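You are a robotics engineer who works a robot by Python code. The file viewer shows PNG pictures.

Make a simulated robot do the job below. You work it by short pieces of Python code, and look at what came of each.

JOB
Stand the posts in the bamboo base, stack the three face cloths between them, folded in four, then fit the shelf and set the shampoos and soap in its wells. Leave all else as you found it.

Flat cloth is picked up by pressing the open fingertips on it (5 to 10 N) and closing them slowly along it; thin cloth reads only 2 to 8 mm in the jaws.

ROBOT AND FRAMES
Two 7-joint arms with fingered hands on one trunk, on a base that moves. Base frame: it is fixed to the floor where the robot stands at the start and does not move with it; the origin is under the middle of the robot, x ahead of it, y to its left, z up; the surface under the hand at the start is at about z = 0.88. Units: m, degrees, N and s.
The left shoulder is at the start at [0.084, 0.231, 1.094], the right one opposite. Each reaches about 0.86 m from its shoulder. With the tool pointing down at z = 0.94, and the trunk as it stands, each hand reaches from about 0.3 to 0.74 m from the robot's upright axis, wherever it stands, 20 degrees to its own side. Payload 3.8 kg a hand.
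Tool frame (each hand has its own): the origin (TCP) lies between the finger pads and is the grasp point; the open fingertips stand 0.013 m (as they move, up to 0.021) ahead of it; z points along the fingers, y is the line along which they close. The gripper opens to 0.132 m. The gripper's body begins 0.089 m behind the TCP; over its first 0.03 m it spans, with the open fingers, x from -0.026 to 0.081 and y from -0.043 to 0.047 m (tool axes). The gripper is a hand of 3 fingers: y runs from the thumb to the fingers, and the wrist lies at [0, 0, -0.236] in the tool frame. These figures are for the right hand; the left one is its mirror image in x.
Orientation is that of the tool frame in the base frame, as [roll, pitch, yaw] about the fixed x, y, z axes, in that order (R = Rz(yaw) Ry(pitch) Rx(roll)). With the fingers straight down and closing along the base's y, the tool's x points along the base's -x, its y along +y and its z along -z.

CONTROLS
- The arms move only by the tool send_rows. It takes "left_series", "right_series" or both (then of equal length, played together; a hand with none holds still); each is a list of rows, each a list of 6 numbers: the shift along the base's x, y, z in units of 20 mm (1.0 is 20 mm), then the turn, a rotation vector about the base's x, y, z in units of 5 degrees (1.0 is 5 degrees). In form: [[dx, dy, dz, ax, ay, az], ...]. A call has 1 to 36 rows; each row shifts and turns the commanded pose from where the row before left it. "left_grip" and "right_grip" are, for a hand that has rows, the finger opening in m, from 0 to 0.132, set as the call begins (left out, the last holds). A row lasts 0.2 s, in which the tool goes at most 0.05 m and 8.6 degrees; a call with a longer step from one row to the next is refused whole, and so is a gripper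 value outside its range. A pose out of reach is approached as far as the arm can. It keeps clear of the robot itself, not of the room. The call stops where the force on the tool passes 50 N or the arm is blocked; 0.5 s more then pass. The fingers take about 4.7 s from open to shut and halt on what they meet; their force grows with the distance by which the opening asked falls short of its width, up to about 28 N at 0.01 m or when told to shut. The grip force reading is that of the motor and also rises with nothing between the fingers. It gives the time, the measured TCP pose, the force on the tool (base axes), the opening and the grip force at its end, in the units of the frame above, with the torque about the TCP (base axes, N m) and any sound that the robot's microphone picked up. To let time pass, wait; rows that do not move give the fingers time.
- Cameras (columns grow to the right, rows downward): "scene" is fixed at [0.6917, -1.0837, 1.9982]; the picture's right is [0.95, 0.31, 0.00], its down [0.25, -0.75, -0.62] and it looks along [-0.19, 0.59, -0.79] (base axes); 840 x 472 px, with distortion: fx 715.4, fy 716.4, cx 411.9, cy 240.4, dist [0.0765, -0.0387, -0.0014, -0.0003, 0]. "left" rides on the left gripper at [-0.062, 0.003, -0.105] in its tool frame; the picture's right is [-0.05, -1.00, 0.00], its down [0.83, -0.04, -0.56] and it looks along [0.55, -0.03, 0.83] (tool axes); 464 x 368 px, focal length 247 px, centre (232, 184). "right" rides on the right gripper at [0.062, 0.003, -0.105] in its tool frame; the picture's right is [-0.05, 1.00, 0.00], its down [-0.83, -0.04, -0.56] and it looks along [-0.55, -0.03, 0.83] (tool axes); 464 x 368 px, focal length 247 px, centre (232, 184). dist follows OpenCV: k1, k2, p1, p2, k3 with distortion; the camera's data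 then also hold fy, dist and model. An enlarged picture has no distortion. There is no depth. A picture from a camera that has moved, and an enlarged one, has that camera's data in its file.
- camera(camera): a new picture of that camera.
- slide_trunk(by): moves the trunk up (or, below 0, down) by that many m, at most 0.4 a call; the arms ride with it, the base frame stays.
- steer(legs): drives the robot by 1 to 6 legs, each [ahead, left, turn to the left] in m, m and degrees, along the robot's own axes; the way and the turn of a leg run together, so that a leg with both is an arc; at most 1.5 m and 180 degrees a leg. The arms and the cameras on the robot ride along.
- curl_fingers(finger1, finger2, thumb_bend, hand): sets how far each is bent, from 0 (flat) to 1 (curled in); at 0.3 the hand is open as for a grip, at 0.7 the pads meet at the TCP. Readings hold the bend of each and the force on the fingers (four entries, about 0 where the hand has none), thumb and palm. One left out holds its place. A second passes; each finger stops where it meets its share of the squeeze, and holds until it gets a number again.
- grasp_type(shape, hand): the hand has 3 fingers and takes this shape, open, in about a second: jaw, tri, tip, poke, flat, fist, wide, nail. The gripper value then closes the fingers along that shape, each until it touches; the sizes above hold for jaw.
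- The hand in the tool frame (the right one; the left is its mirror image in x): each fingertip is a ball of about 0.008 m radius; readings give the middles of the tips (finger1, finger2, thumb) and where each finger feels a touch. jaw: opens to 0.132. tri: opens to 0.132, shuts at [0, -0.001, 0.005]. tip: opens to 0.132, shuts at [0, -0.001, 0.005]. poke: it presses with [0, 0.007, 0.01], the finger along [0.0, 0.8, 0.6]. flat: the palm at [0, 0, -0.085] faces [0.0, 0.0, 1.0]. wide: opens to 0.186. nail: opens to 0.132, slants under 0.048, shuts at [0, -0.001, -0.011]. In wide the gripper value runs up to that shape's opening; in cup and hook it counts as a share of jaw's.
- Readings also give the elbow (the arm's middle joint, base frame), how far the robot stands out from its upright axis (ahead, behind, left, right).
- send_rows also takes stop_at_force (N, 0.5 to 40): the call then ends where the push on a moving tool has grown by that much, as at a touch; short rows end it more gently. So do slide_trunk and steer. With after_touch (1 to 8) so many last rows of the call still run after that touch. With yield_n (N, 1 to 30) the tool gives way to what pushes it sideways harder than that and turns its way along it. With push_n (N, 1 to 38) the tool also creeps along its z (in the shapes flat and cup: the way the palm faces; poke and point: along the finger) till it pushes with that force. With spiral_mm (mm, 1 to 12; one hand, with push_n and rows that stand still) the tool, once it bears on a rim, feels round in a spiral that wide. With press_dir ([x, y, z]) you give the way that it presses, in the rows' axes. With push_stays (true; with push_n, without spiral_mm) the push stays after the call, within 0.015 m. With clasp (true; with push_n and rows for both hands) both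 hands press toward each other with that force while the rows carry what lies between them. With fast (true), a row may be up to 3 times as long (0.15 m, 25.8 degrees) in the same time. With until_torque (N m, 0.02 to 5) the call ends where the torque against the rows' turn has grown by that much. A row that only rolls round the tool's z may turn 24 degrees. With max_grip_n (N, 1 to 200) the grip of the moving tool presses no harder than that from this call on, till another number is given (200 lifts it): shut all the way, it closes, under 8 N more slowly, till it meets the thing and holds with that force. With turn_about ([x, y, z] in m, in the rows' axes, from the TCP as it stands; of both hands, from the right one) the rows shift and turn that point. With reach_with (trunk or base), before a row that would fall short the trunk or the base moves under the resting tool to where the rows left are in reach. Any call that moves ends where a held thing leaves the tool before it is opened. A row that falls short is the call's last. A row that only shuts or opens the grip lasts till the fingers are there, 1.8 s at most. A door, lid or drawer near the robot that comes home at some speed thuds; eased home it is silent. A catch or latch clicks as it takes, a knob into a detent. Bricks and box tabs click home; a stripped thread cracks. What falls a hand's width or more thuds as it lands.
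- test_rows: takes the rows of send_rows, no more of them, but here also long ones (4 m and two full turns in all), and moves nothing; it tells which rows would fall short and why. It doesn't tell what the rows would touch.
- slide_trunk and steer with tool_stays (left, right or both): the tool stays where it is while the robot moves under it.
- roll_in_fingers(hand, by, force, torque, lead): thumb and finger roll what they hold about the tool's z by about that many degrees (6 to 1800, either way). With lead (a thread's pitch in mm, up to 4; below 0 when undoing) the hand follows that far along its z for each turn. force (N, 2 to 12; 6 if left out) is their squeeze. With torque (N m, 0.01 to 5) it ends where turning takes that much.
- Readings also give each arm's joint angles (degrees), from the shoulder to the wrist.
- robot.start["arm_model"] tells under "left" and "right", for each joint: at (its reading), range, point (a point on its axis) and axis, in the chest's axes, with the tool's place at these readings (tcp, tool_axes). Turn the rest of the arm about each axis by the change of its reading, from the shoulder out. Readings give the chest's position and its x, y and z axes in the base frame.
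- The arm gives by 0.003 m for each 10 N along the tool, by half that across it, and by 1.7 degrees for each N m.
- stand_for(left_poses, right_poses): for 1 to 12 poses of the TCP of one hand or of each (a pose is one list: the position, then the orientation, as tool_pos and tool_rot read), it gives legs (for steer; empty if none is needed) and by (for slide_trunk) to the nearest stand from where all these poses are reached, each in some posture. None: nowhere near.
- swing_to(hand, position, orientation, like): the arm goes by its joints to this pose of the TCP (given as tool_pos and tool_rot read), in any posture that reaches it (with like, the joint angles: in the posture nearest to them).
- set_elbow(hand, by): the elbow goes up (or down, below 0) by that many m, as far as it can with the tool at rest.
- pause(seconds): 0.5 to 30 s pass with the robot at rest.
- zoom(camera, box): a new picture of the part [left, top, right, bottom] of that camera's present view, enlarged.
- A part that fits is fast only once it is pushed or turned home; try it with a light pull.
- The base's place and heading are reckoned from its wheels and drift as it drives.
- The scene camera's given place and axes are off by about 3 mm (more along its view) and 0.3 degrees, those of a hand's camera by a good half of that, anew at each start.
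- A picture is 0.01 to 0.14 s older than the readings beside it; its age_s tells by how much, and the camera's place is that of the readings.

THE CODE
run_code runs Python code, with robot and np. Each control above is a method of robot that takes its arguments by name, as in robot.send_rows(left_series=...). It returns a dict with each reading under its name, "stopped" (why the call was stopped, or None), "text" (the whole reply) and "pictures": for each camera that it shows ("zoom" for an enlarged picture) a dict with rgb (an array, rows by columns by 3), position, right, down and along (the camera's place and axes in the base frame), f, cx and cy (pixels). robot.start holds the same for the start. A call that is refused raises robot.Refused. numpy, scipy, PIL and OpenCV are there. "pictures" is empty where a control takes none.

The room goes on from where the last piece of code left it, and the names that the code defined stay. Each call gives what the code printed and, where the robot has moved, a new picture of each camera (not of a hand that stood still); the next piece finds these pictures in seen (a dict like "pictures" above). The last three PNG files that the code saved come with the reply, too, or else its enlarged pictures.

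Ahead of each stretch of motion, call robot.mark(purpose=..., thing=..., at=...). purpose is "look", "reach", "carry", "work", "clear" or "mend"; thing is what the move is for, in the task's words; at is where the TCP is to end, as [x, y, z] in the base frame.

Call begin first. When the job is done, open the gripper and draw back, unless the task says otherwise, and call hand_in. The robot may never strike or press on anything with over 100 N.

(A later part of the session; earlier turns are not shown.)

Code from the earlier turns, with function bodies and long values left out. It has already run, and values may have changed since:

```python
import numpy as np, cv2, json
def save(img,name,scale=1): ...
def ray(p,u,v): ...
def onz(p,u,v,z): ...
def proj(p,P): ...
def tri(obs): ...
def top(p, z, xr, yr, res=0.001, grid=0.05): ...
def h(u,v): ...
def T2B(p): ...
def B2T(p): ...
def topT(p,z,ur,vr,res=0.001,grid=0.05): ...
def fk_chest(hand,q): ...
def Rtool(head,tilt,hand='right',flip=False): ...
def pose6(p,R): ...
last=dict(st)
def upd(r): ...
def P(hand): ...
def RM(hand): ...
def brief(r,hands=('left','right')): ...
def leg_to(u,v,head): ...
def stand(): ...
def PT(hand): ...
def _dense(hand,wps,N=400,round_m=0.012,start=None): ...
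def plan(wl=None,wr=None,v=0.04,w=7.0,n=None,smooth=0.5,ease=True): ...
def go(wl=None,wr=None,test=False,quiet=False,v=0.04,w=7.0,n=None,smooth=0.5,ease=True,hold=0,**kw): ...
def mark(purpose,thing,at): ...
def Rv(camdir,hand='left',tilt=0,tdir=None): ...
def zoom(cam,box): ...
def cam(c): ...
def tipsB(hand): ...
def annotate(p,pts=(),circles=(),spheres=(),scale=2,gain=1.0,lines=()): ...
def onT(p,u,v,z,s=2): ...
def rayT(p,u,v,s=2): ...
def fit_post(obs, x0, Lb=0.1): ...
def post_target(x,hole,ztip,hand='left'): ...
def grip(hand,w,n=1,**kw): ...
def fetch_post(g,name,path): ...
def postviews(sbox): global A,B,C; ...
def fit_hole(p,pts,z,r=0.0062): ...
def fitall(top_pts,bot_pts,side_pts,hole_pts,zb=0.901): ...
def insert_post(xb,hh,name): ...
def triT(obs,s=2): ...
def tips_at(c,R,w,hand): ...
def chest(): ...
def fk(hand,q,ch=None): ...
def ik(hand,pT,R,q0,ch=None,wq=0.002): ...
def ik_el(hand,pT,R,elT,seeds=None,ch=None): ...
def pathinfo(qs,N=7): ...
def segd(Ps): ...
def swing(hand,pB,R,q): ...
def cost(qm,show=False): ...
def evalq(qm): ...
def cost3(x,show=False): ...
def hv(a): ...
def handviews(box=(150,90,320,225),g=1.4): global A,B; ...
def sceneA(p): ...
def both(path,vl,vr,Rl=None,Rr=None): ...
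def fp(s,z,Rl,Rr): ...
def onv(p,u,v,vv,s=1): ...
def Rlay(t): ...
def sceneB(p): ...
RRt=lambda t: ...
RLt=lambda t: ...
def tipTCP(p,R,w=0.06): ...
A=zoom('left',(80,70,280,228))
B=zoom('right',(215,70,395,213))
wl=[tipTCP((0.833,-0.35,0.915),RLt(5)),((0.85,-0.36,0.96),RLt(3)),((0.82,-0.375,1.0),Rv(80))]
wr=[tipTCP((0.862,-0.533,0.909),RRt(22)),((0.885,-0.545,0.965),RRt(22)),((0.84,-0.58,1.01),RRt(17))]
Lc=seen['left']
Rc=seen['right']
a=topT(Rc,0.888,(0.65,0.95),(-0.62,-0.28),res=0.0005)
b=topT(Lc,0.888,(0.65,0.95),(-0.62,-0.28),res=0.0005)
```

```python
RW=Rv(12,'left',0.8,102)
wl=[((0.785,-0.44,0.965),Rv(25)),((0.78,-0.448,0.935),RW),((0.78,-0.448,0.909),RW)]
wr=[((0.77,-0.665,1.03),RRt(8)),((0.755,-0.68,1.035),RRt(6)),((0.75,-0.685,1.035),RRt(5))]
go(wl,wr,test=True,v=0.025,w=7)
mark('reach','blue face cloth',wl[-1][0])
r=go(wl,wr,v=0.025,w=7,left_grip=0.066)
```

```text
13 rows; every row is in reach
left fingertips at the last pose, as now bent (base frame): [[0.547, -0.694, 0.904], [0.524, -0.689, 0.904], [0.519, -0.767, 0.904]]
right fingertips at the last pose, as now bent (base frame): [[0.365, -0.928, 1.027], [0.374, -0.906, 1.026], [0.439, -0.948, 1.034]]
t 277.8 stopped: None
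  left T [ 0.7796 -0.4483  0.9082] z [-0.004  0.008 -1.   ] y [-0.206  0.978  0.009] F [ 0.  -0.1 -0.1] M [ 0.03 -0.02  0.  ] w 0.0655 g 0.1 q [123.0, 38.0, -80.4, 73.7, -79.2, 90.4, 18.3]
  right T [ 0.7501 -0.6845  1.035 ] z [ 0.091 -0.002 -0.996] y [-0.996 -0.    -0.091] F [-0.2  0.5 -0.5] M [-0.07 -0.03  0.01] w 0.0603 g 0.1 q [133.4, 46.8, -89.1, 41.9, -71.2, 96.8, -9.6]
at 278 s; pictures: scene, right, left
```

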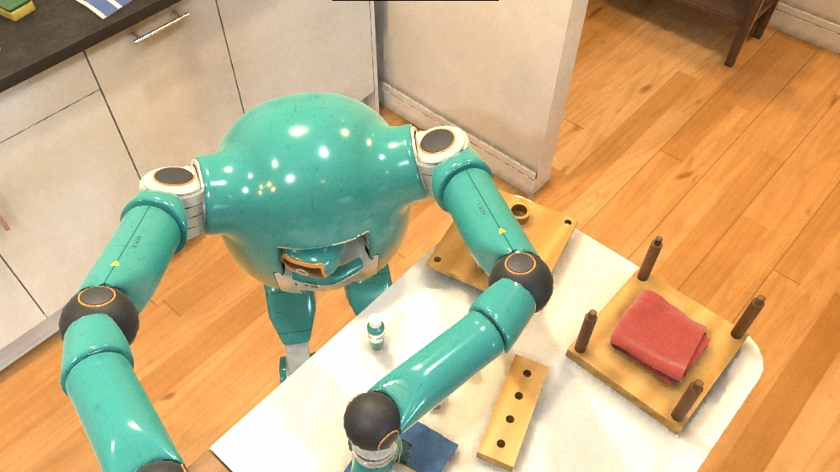

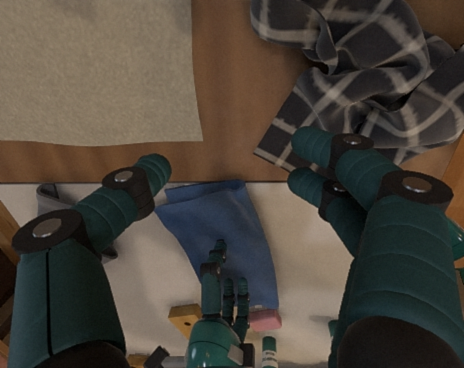

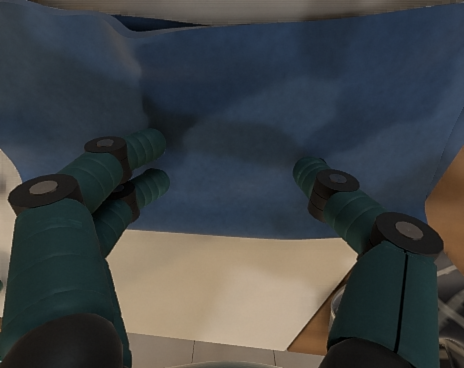

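```python
mark('work','blue face cloth',(0.78,-0.448,0.899))
r=upd(robot.send_rows(left_series=[[0]*6]*3,push_n=6));brief(r,['left'])
r=upd(robot.send_rows(left_series=[[0]*6]*12,left_grip=0.0,push_n=6,max_grip_n=12));brief(r,['left'])
```

```text
t 278.7 stopped: None
  left T [ 0.7801 -0.4482  0.901 ] z [-0.004  0.008 -1.   ] y [-0.206  0.978  0.009] F [ 0.  -0.1  0.1] M [ 0.01 -0.03  0.  ] w 0.0655 g 0.1 q [122.4, 37.9, -80.6, 73.8, -79.6, 89.7, 18.4]
t 284.5 stopped: None
  left T [ 0.7791 -0.4479  0.8976] z [-0.003  0.005 -1.   ] y [-0.206  0.978  0.005] F [-0.3 -0.7  5.7] M [ 0.   -0.01  0.  ] w 0.0061 g 11.9 q [122.0, 38.0, -80.6, 74.3, -79.9, 89.3, 18.5]
at 285 s; pictures: scene, left
```

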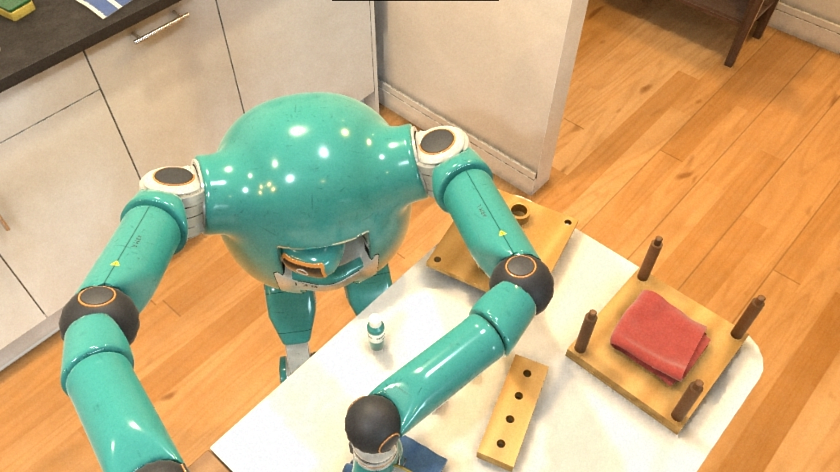

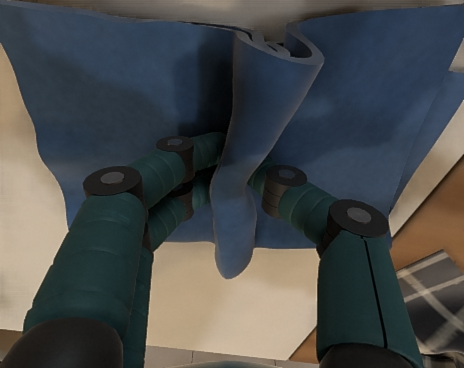

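```python
A=zoom('left',(210,5,340,108));save(annotate(A,gain=2.2),'a.png')
wl=[((0.782,-0.447,0.97),RW),((0.80,-0.43,1.05),Rv(25)),((0.87,-0.33,1.08),Rv(70)),((0.957,-0.18,1.085),Rlay(0)),((0.957,0.0,1.085),Rlay(3)),((1.02,0.065,1.085),Rlay(20))]
go(wl,test=True,v=0.035)
```

```text
26 rows; every row is in reach
left fingertips at the last pose, as now bent (base frame): [[0.957, -0.346, 1.074], [0.947, -0.367, 1.074], [0.971, -0.365, 1.083]]
at 285 s; pictures: scene, a.png
```

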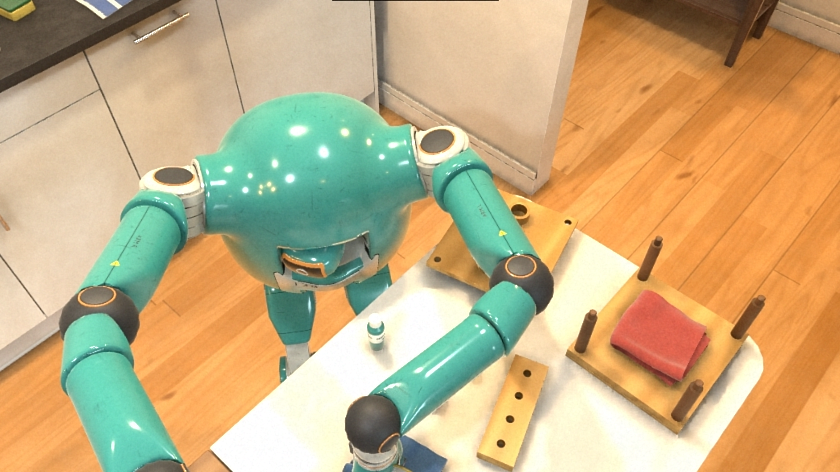

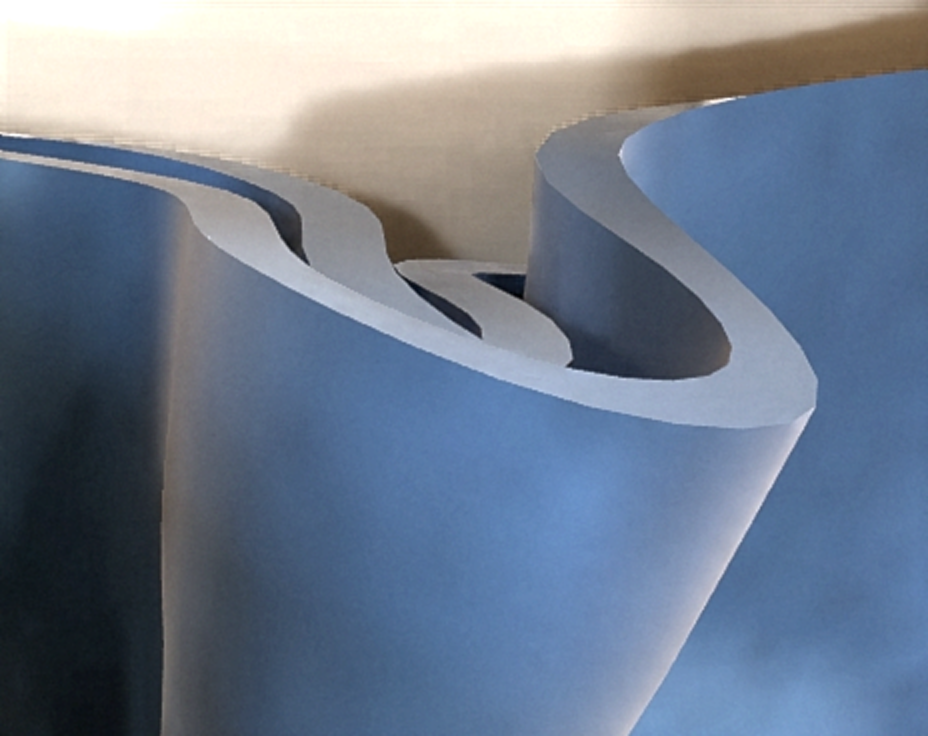

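```python
mark('carry','blue face cloth',(0.935,0.066,0.955))
wl=[((0.782,-0.447,0.97),RW),((0.80,-0.43,1.05),Rv(25)),((0.87,-0.33,1.08),Rv(70))]
r=go(wl,v=0.03)
```

```text
t 287.7 stopped: None
  left T [ 0.8704 -0.3293  1.077 ] z [-0.005  0.006 -1.   ] y [-0.941  0.339  0.007] F [ 0.1 -0.2 -0.5] M [ 0.03  0.   -0.06] w 0.0055 g 12.2 q [135.3, 56.2, -78.8, 69.1, -70.9, 106.9, 59.8]
at 288 s; pictures: scene, left
```

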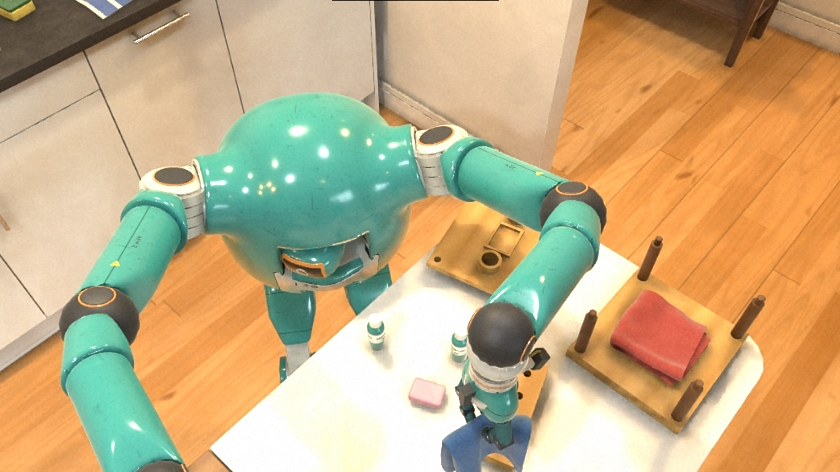

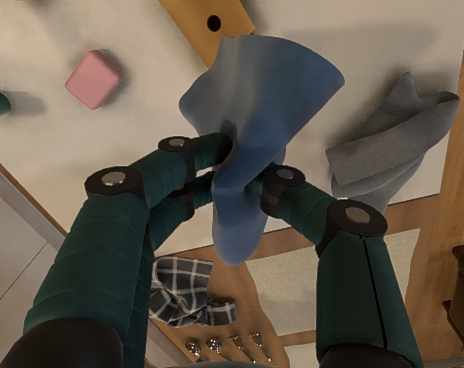

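```python
G1=zoom('left',(310,60,464,240));G1full=seen['left']
save(annotate(G1,gain=2.2),'g.png')
wl=[((0.957,-0.18,1.085),Rlay(0)),((0.957,0.04,1.085),Rlay(5)),((1.02,0.066,1.08),Rlay(28))]
r=go(wl,v=0.035)
```

```text
t 292.1 stopped: None
  left T [1.0194 0.066  1.0796] z [ 0.472  0.01  -0.881] y [-0.881 -0.015 -0.473] F [-0.6  0.5 -0.3] M [-0.05 -0.06 -0.07] w 0.0055 g 12.1 q [126.1, 115.5, -77.1, 96.6, -92.7, 90.7, 43.4]
at 292 s; pictures: scene, left, g.png
```

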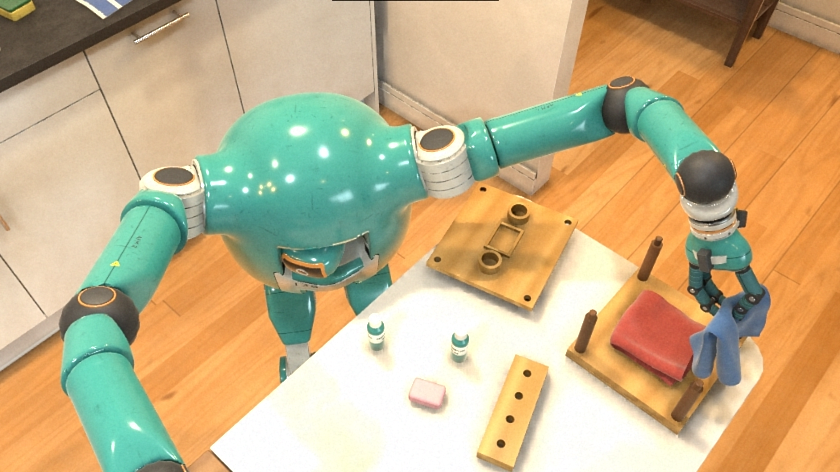

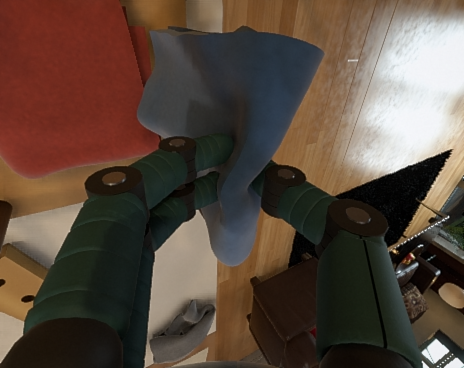

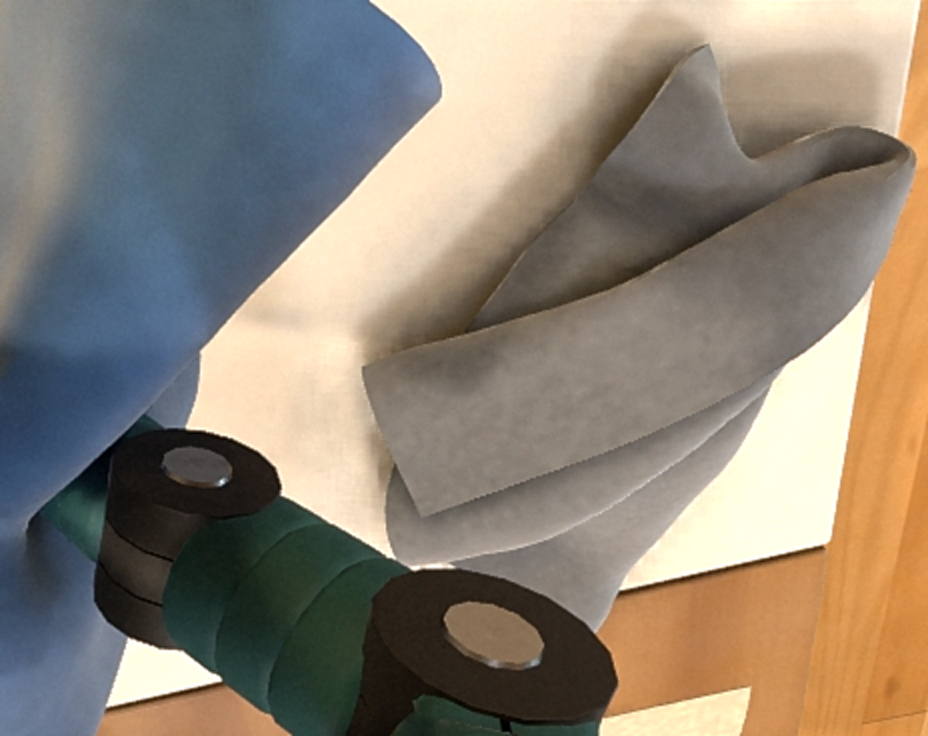

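```python
Z=zoom('scene',(590,260,810,410));save(annotate(Z,gain=1.2,scale=1.6),'z.png')
SH1=zoom('scene',(415,175,595,315));save(annotate(SH1,gain=1.1,scale=1.6),'sh.png')
A=zoom('left',(110,5,340,190));save(annotate(A,gain=2.2),'a.png')
```

```text
at 293 s; pictures: z.png, sh.png, a.png
```

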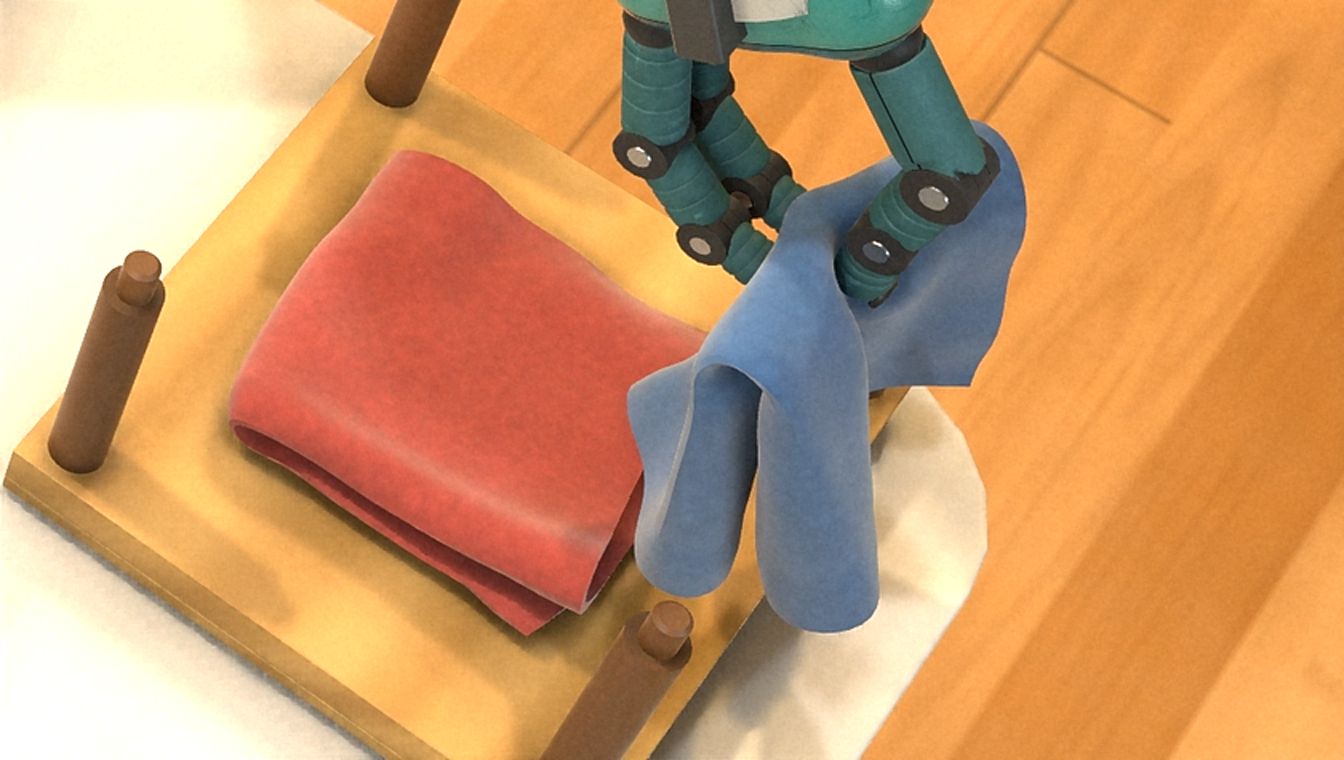

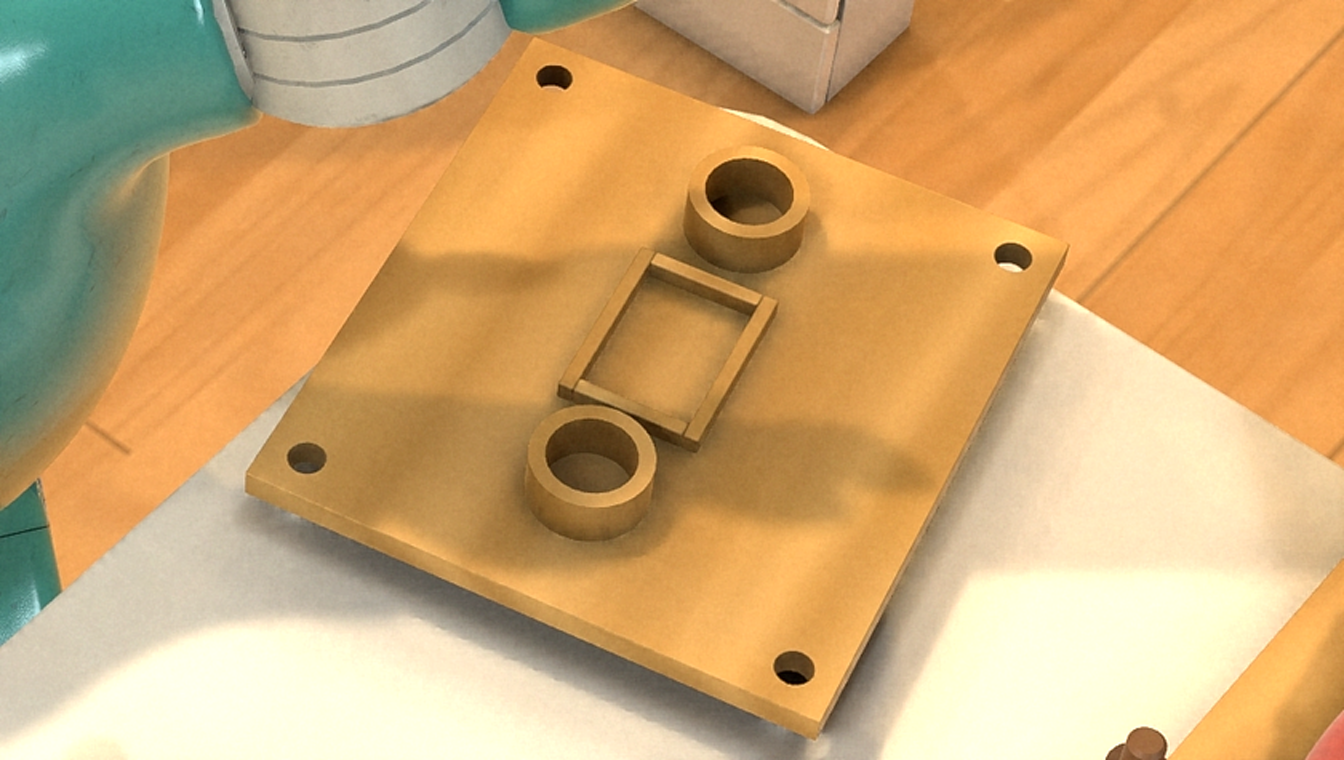

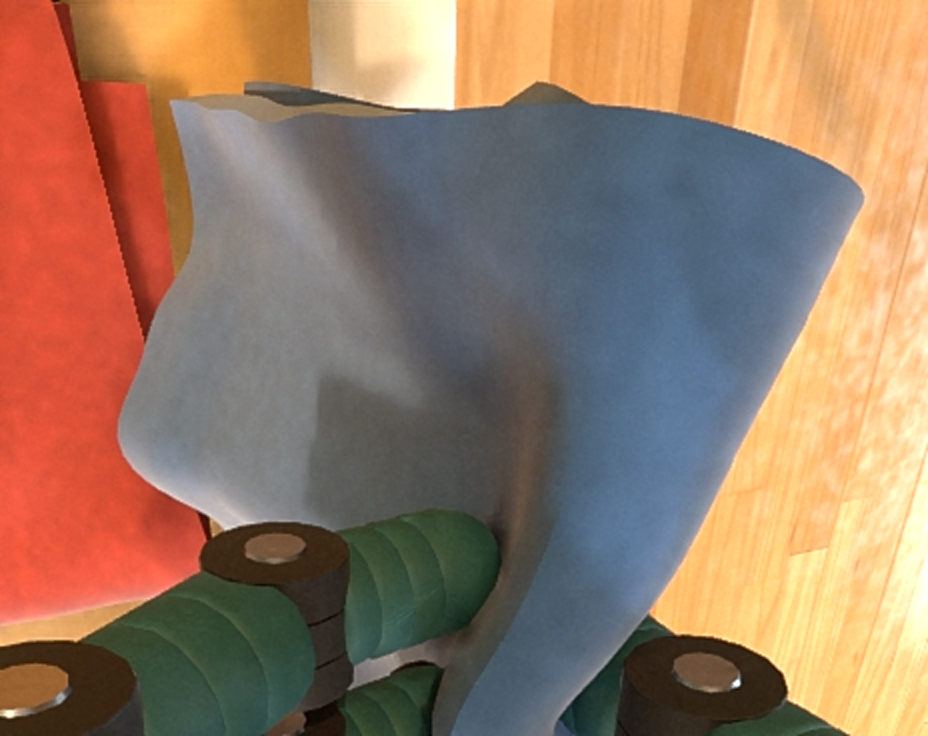

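```python
wl=[((1.035,0.066,1.065),Rlay(40)),((1.035,0.066,1.04),Rlay(50))]
go(wl,test=True,v=0.015,w=5)
r=go(wl,v=0.015,w=5)
Z=zoom('scene',(590,280,810,430));save(annotate(Z,gain=1.2,scale=1.6),'z.png')
```

```text
7 rows; every row is in reach
left fingertips at the last pose, as now bent (base frame): [[0.975, -0.353, 1.032], [0.965, -0.375, 1.031], [0.982, -0.369, 1.048]]
t 294.5 stopped: None
  left T [1.0353 0.0659 1.0398] z [ 0.764  0.006 -0.645] y [-0.645 -0.009 -0.764] F [-0.3  1.   0.6] M [-0.08  0.12 -0.14] w 0.0052 g 11.9 q [127.6, 126.5, -91.9, 117.5, -115.7, 66.5, 59.9]
at 295 s; pictures: scene, left, z.png
```

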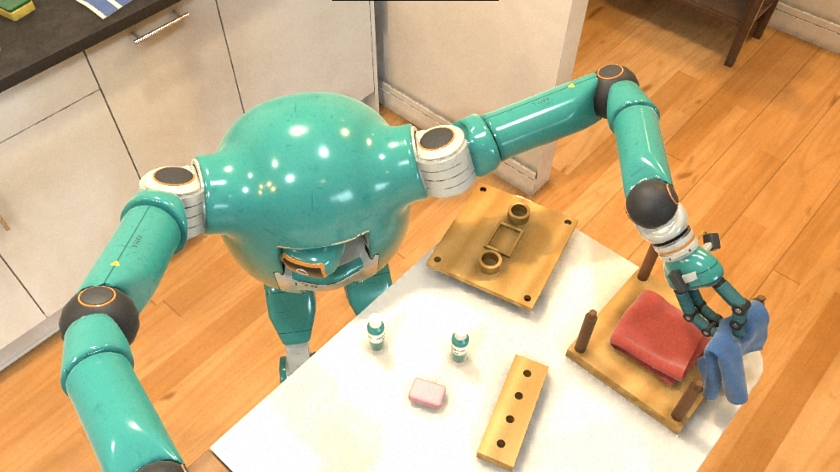

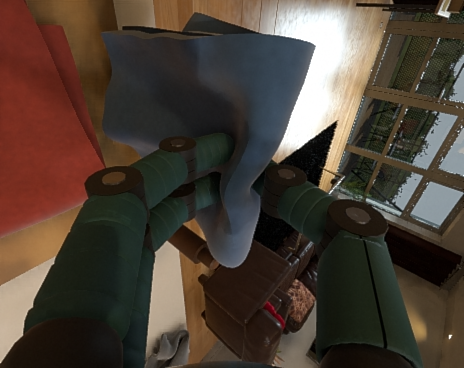

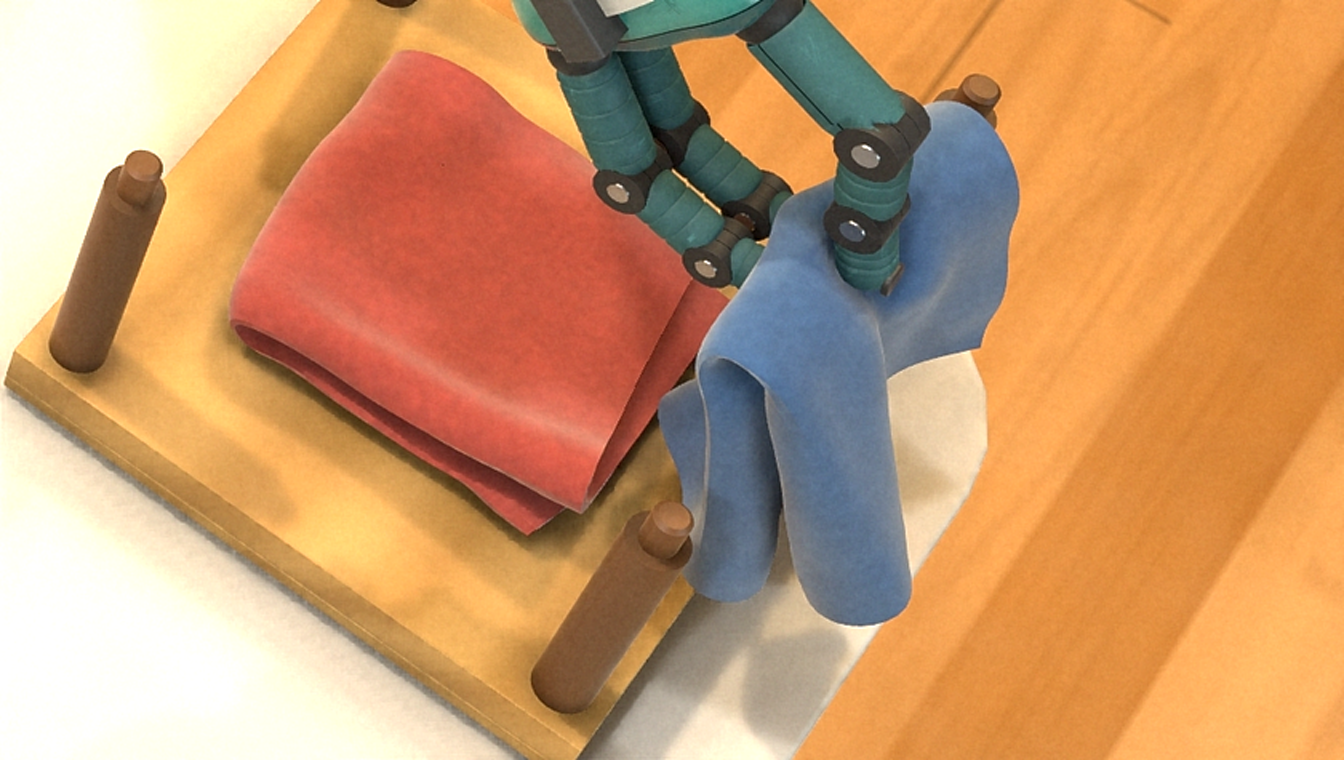

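```python
Lc=seen['left'];Zs=sceneB(Z);k=2/1.6
print('bulge',triT([(Lc,103.5*2,130*2),(Zs,660*k,410*k)]))
print('upper corner',triT([(Lc,194*2,13*2),(Zs,980*k,347*k)]))
for z in (0.91,0.93,0.95,0.97):
    print(z,'lower spine end',onT(Zs,725,600,z,1.6),'upper',onT(Zs,860,624,z,1.6),'low corner',onT(Lc,104,32,z,1))
print('red corner',triT([(Lc,65*2,25*2),(Zs,730*k,300*k)]))
for z in (0.91,0.92,0.93): print(z,onT(Zs,585,512,z,1.6),onT(Zs,233,320,z,1.6),onT(Zs,405,52,z,1.6),onT(Zs,693,280,z,1.6))
```

```text
bulge (array([1.0223, 0.0572, 0.9341]), [0.4, 0.4])
upper corner (array([1.0877, 0.1292, 0.9587]), [1.2, 1.2])
0.91 lower spine end [1.0708 0.0256 0.91  ] upper [1.1071 0.0473 0.91  ] low corner [1.0482 0.1139 0.91  ]
0.93 lower spine end [1.0708 0.0124 0.93  ] upper [1.1063 0.0338 0.93  ] low corner [1.0384 0.1151 0.93  ]
0.95 lower spine end [ 1.0707 -0.0007  0.95  ] upper [1.1056 0.0202 0.95  ] low corner [1.0286 0.1162 0.95  ]
0.97 lower spine end [ 1.0706 -0.0138  0.97  ] upper [1.1049 0.0067 0.97  ] low corner [1.0188 0.1174 0.97  ]
red corner (array([1.0187, 0.1177, 0.9245]), [0.5, 0.5])
0.91 [1.0215 0.0231 0.91  ] [0.8962 0.0066 0.91  ] [0.8814 0.1426 0.91  ] [1.0045 0.1269 0.91  ]
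0.92 [1.0219 0.0165 0.92  ] [0.8977 0.0002 0.92  ] [0.8831 0.135  0.92  ] [1.005  0.1194 0.92  ]
0.93 [1.0223 0.01   0.93  ] [ 0.8993 -0.0062  0.93  ] [0.8848 0.1273 0.93  ] [1.0056 0.1119 0.93  ]
at 295 s; pictures: none, as the robot has not moved
```

```python
wl=[((1.018,0.066,1.028),Rlay(50)),((0.987,0.066,1.015),Rlay(50)),((0.957,0.066,0.994),Rlay(50))]
go(wl,test=True,v=0.012,w=5)
r=go(wl,v=0.012,w=5)
Z=zoom('scene',(570,270,790,420));save(annotate(Z,gain=1.2,scale=1.6),'z.png')
```

```text
10 rows; every row is in reach
left fingertips at the last pose, as now bent (base frame): [[0.904, -0.321, 0.987], [0.894, -0.343, 0.986], [0.912, -0.337, 1.002]]
t 297.4 stopped: None
  left T [0.9568 0.0658 0.9947] z [ 0.767  0.017 -0.641] y [-0.641 -0.01  -0.767] F [-0.2  1.   0.7] M [-0.09  0.09 -0.14] w 0.0052 g 12.0 q [125.5, 136.7, -95.1, 136.5, -123.2, 67.5, 70.6]
at 297 s; pictures: scene, left, z.png
```

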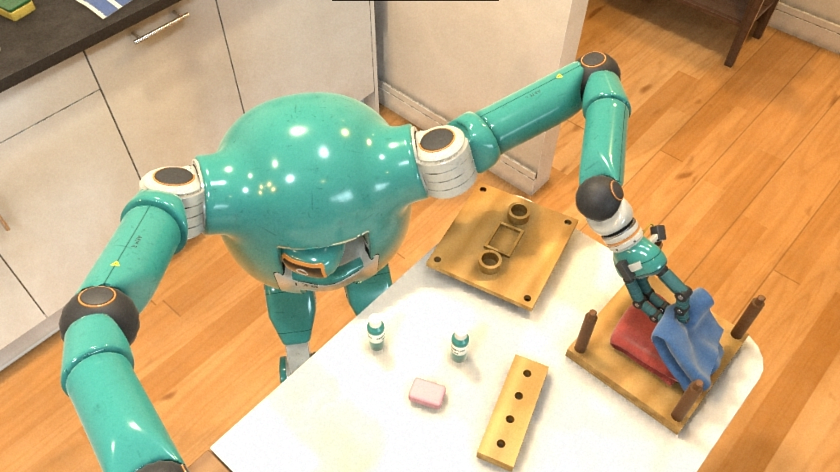

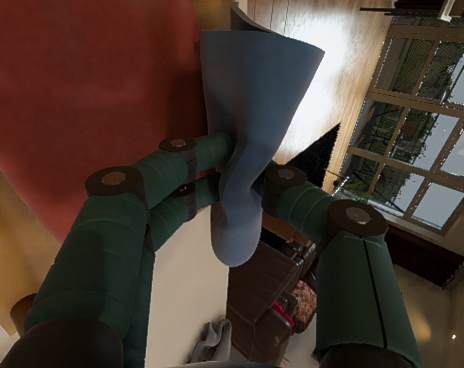

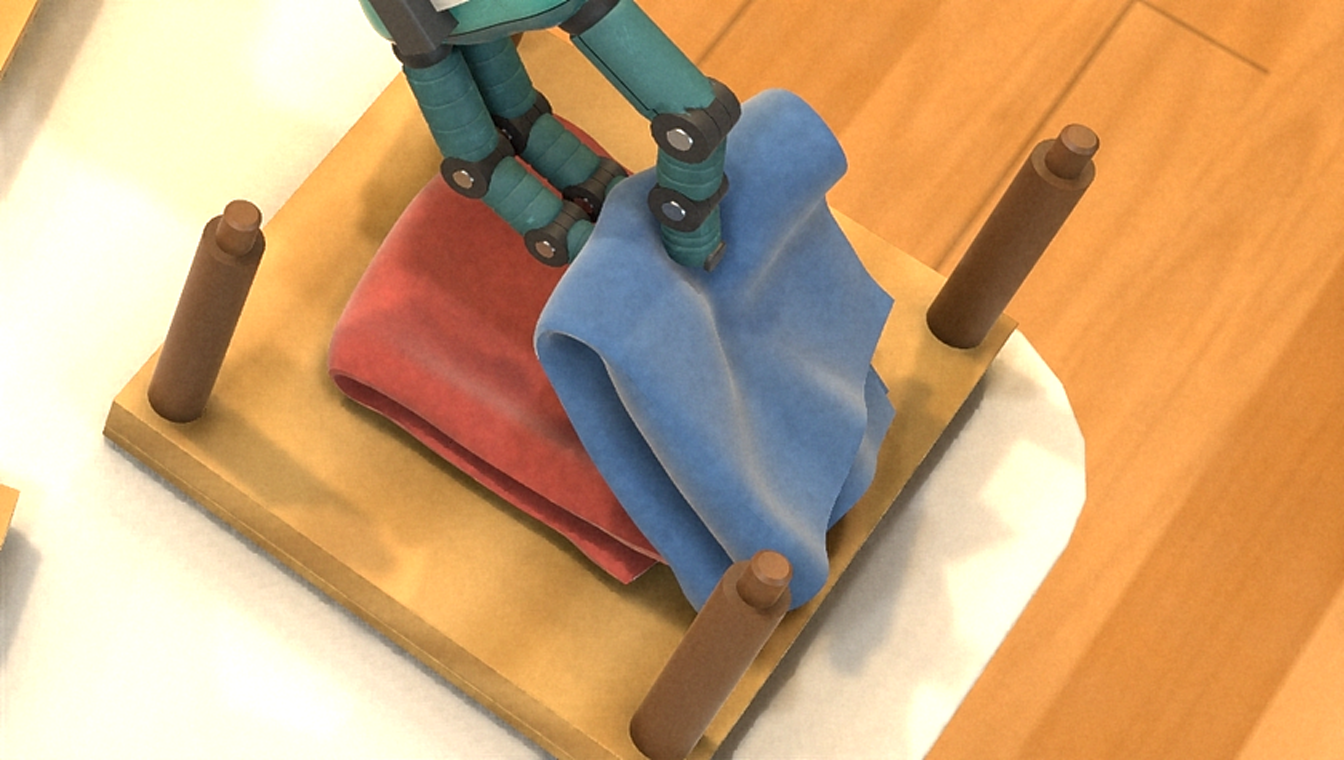

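```python
wl=[((0.935,0.066,0.985),Rlay(48)),((0.917,0.066,0.97),Rlay(44)),((0.912,0.066,0.955),Rlay(42))]
go(wl,test=True,v=0.012,w=4)
r=go(wl,v=0.012,w=4)
Z=zoom('scene',(550,265,770,415));save(annotate(Z,gain=1.2,scale=1.6),'z.png')
```

```text
8 rows; every row is in reach
left fingertips at the last pose, as now bent (base frame): [[0.862, -0.302, 0.948], [0.852, -0.324, 0.947], [0.872, -0.319, 0.96]]
t 301.3 stopped: None
  left T [0.9118 0.0655 0.9549] z [ 0.672  0.009 -0.741] y [-0.741 -0.013 -0.672] F [-0.2  0.8  0.7] M [-0.06  0.02 -0.1 ] w 0.0052 g 12.2 q [122.8, 139.7, -96.0, 141.5, -118.0, 68.3, 70.9]
at 301 s; pictures: scene, left, z.png
```

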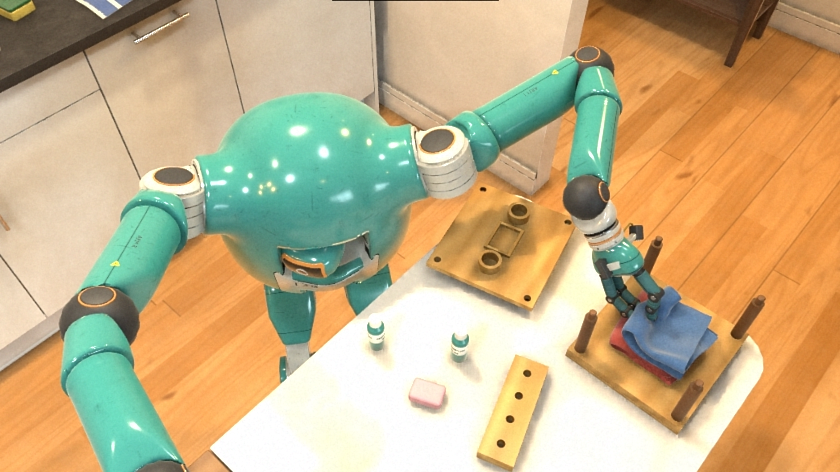

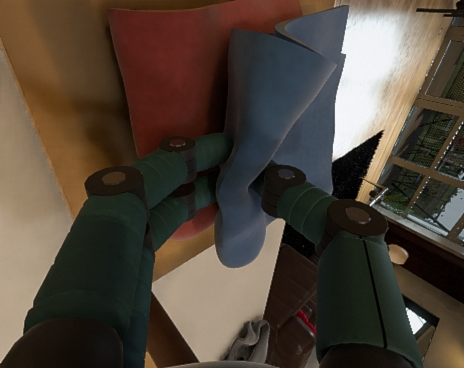

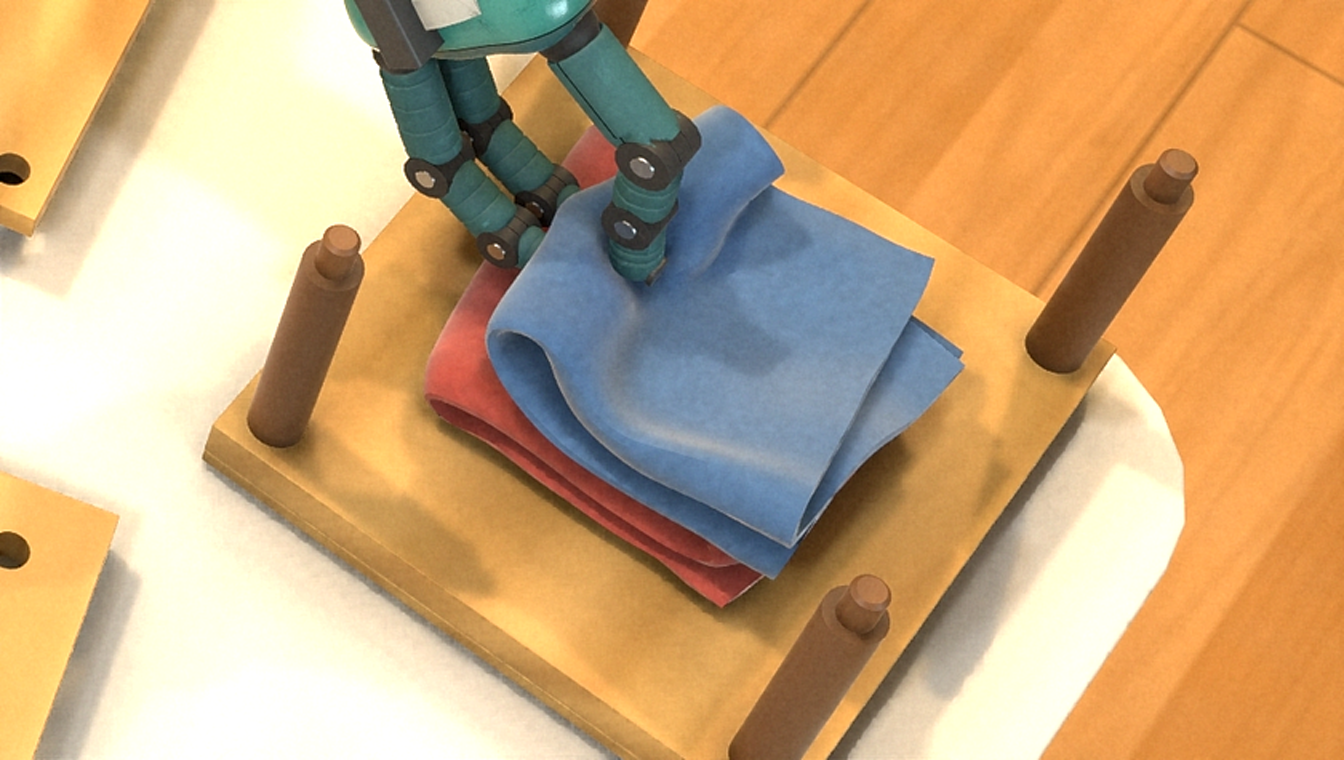

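```python
mark('clear','blue face cloth',(0.87,0.05,1.09))
r=go([((0.904,0.066,0.964),Rlay(40))],n=6,ease=False,left_grip=0.034)
wl=[((0.872,0.066,0.974),Rlay(31)),((0.862,0.066,1.02),Rlay(22)),((0.875,0.05,1.09),Rlay(10))]
go(wl,test=True,v=0.018,w=5)
r=go(wl,v=0.018,w=5)
Z=zoom('scene',(550,265,770,415));save(annotate(Z,gain=1.2,scale=1.6),'z.png')
```

```text
t 302.7 stopped: None
  left T [0.9051 0.0666 0.9631] z [ 0.643  0.016 -0.766] y [-0.766 -0.019 -0.643] F [-0.5  0.9  0.4] M [-0.1  -0.05 -0.09] w 0.0342 g 0.0 q [124.7, 139.7, -93.8, 140.9, -113.0, 72.0, 68.6]
11 rows; every row is in reach
left fingertips at the last pose, as now bent (base frame): [[0.801, -0.293, 1.081], [0.791, -0.315, 1.081], [0.842, -0.323, 1.091]]
t 305.4 stopped: None
  left T [0.8742 0.0494 1.0905] z [ 0.167  0.003 -0.986] y [-0.986 -0.015 -0.167] F [-0.1  0.3 -0.1] M [-0.04 -0.05 -0.01] w 0.0342 g 0.0 q [128.1, 119.0, -68.1, 108.5, -73.0, 112.4, 56.3]
at 305 s; pictures: scene, left, z.png
```

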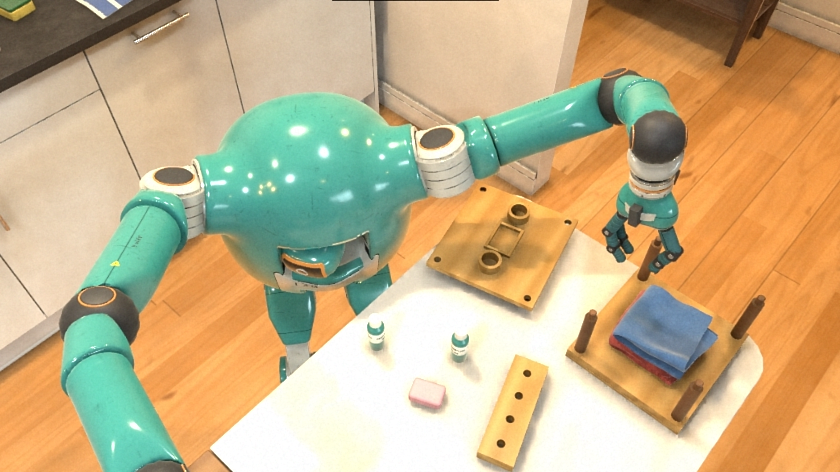

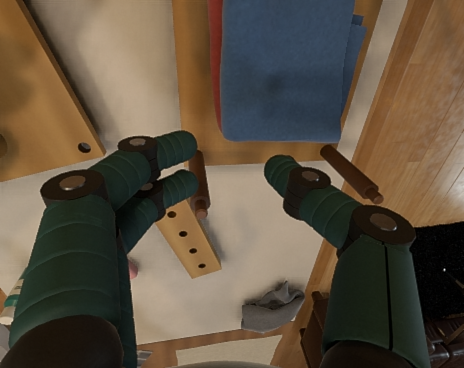

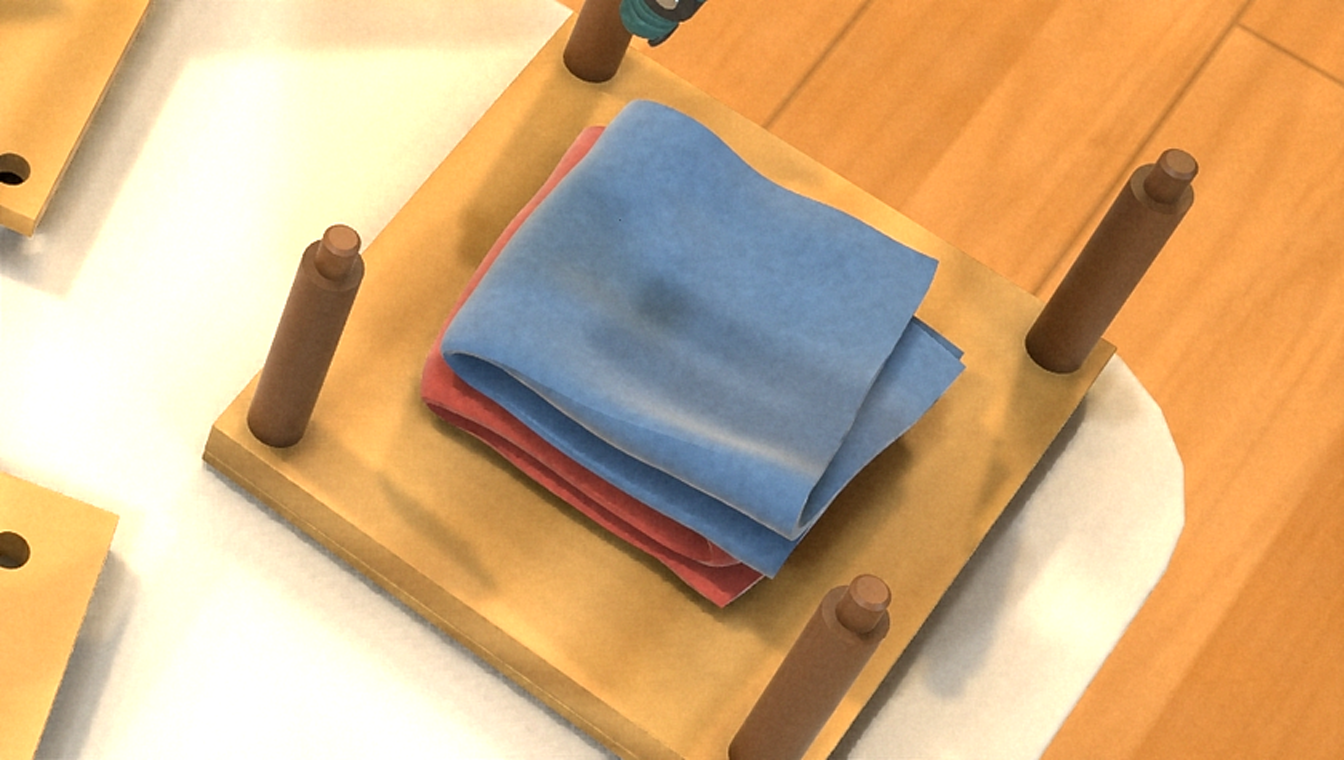

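```python
G2=zoom('left',(230,272,316,342));G3=zoom('right',(25,170,135,270))
SH2=zoom('left',(0,0,130,190));SH2full=seen['left']
save(annotate(G2,gain=2.2),'a.png');save(annotate(G3,gain=2.6),'b.png')
```

```text
at 305 s; pictures: a.png, b.png
```

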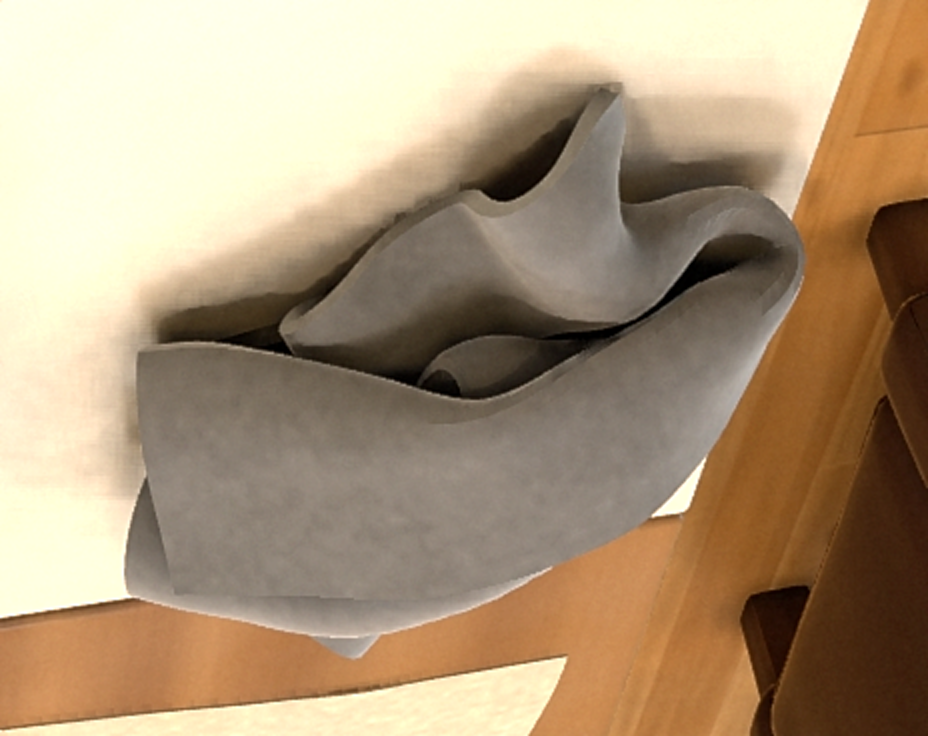

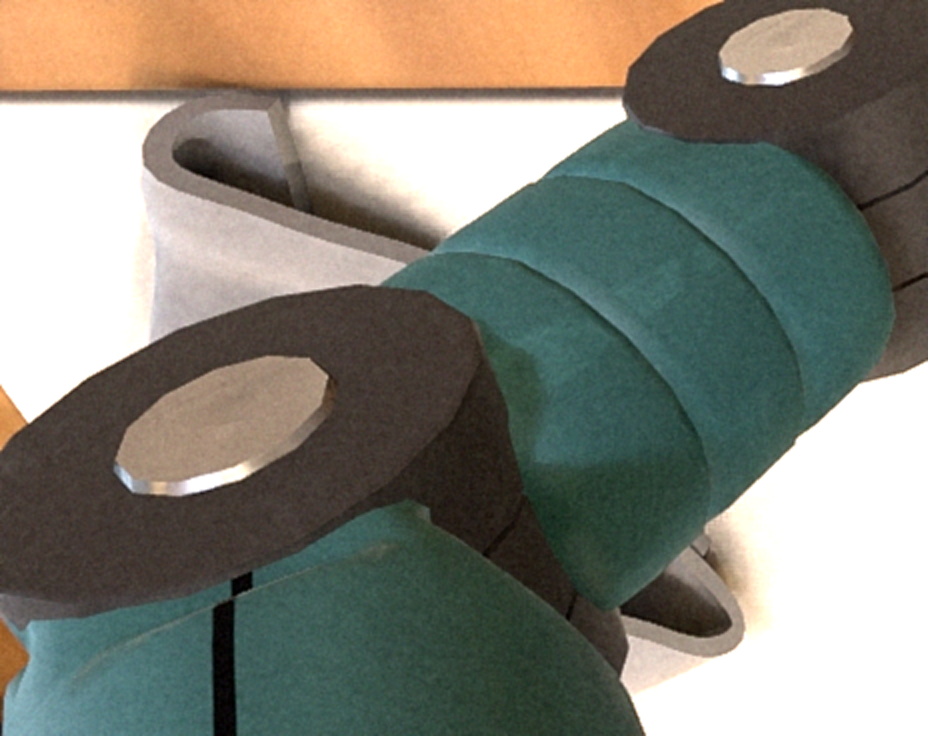

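```python
for nm,a,b in [('A',(425,515),(175,592)),('foldA',(362,368),(138,352)),('B',(707,45),(612,87)),('loop',(912,160),(803,262)),('notch',(750,157),(622,205)),('Bedge',(585,192),(470,192)),('under',(388,540),(127,590)),('edge mid',(790,360),(620,540))]:
    print(nm,triT([(G1,*a),(G2,*b)]))
print('foldA',triT([(G1,362,368),(G2,138,352),(G3,742,635)]))
print('C',onT(G3,275,100,0.882),'D',onT(G3,705,545,0.882))
print(B2T(G1['position']),B2T(G2['position']),B2T(G3['position']))
print(last['left_joint angles'],last['right_joint angles'],last['stands out'],last['trunk travel left (down, up)'])
```

```text
A (array([ 0.9712, -0.4832,  0.9154]), [0.9, 0.9])
foldA (array([ 0.9657, -0.4449,  0.8818]), [1.4, 1.4])
B (array([ 1.0672, -0.3759,  0.8751]), [0.5, 0.5])
loop (array([ 1.1118, -0.4163,  0.8962]), [1.0, 1.0])
notch (array([ 1.0744, -0.4078,  0.884 ]), [1.2, 1.2])
Bedge (array([ 1.0385, -0.4095,  0.8742]), [2.6, 2.6])
under (array([ 0.9623, -0.4965,  0.9072]), [1.8, 1.8])
edge mid (array([ 1.0598, -0.4439,  0.9361]), [0.7, 0.7])
foldA (array([ 0.9634, -0.4372,  0.8892]), [3.2, 3.2, 1.5])
C [ 1.0144 -0.5721  0.882 ] D [ 0.9692 -0.4556  0.882 ]
[ 0.889 -0.272  1.182] [0.8527 0.1094 1.1936] [ 0.7377 -0.7465  1.1399]
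[128.1, 119.0, -68.1, 108.5, -73.0, 112.4, 56.3] [133.4, 46.8, -89.1, 41.8, -71.2, 96.8, -9.7] [0.74, 0.28, 0.62, 0.37] [-0.375, 0.107]
at 305 s; pictures: none, as the robot has not moved
```

```python
RG=Rv(-28,'left',19,-33)
wl=[((0.90,-0.12,1.09),Rv(50,'left',10,-10)),((0.97,-0.29,1.04),Rv(0,'left',16,-30)),((1.03,-0.365,0.965),RG),((1.058,-0.385,0.90),RG)]
r=go(wl,test=True,v=0.04,w=8)
```

```text
19 rows; every row is in reach
left fingertips at the last pose, as now bent (base frame): [[0.835, -0.78, 0.898], [0.821, -0.762, 0.891], [0.788, -0.802, 0.897]]
at 305 s; pictures: scene
```

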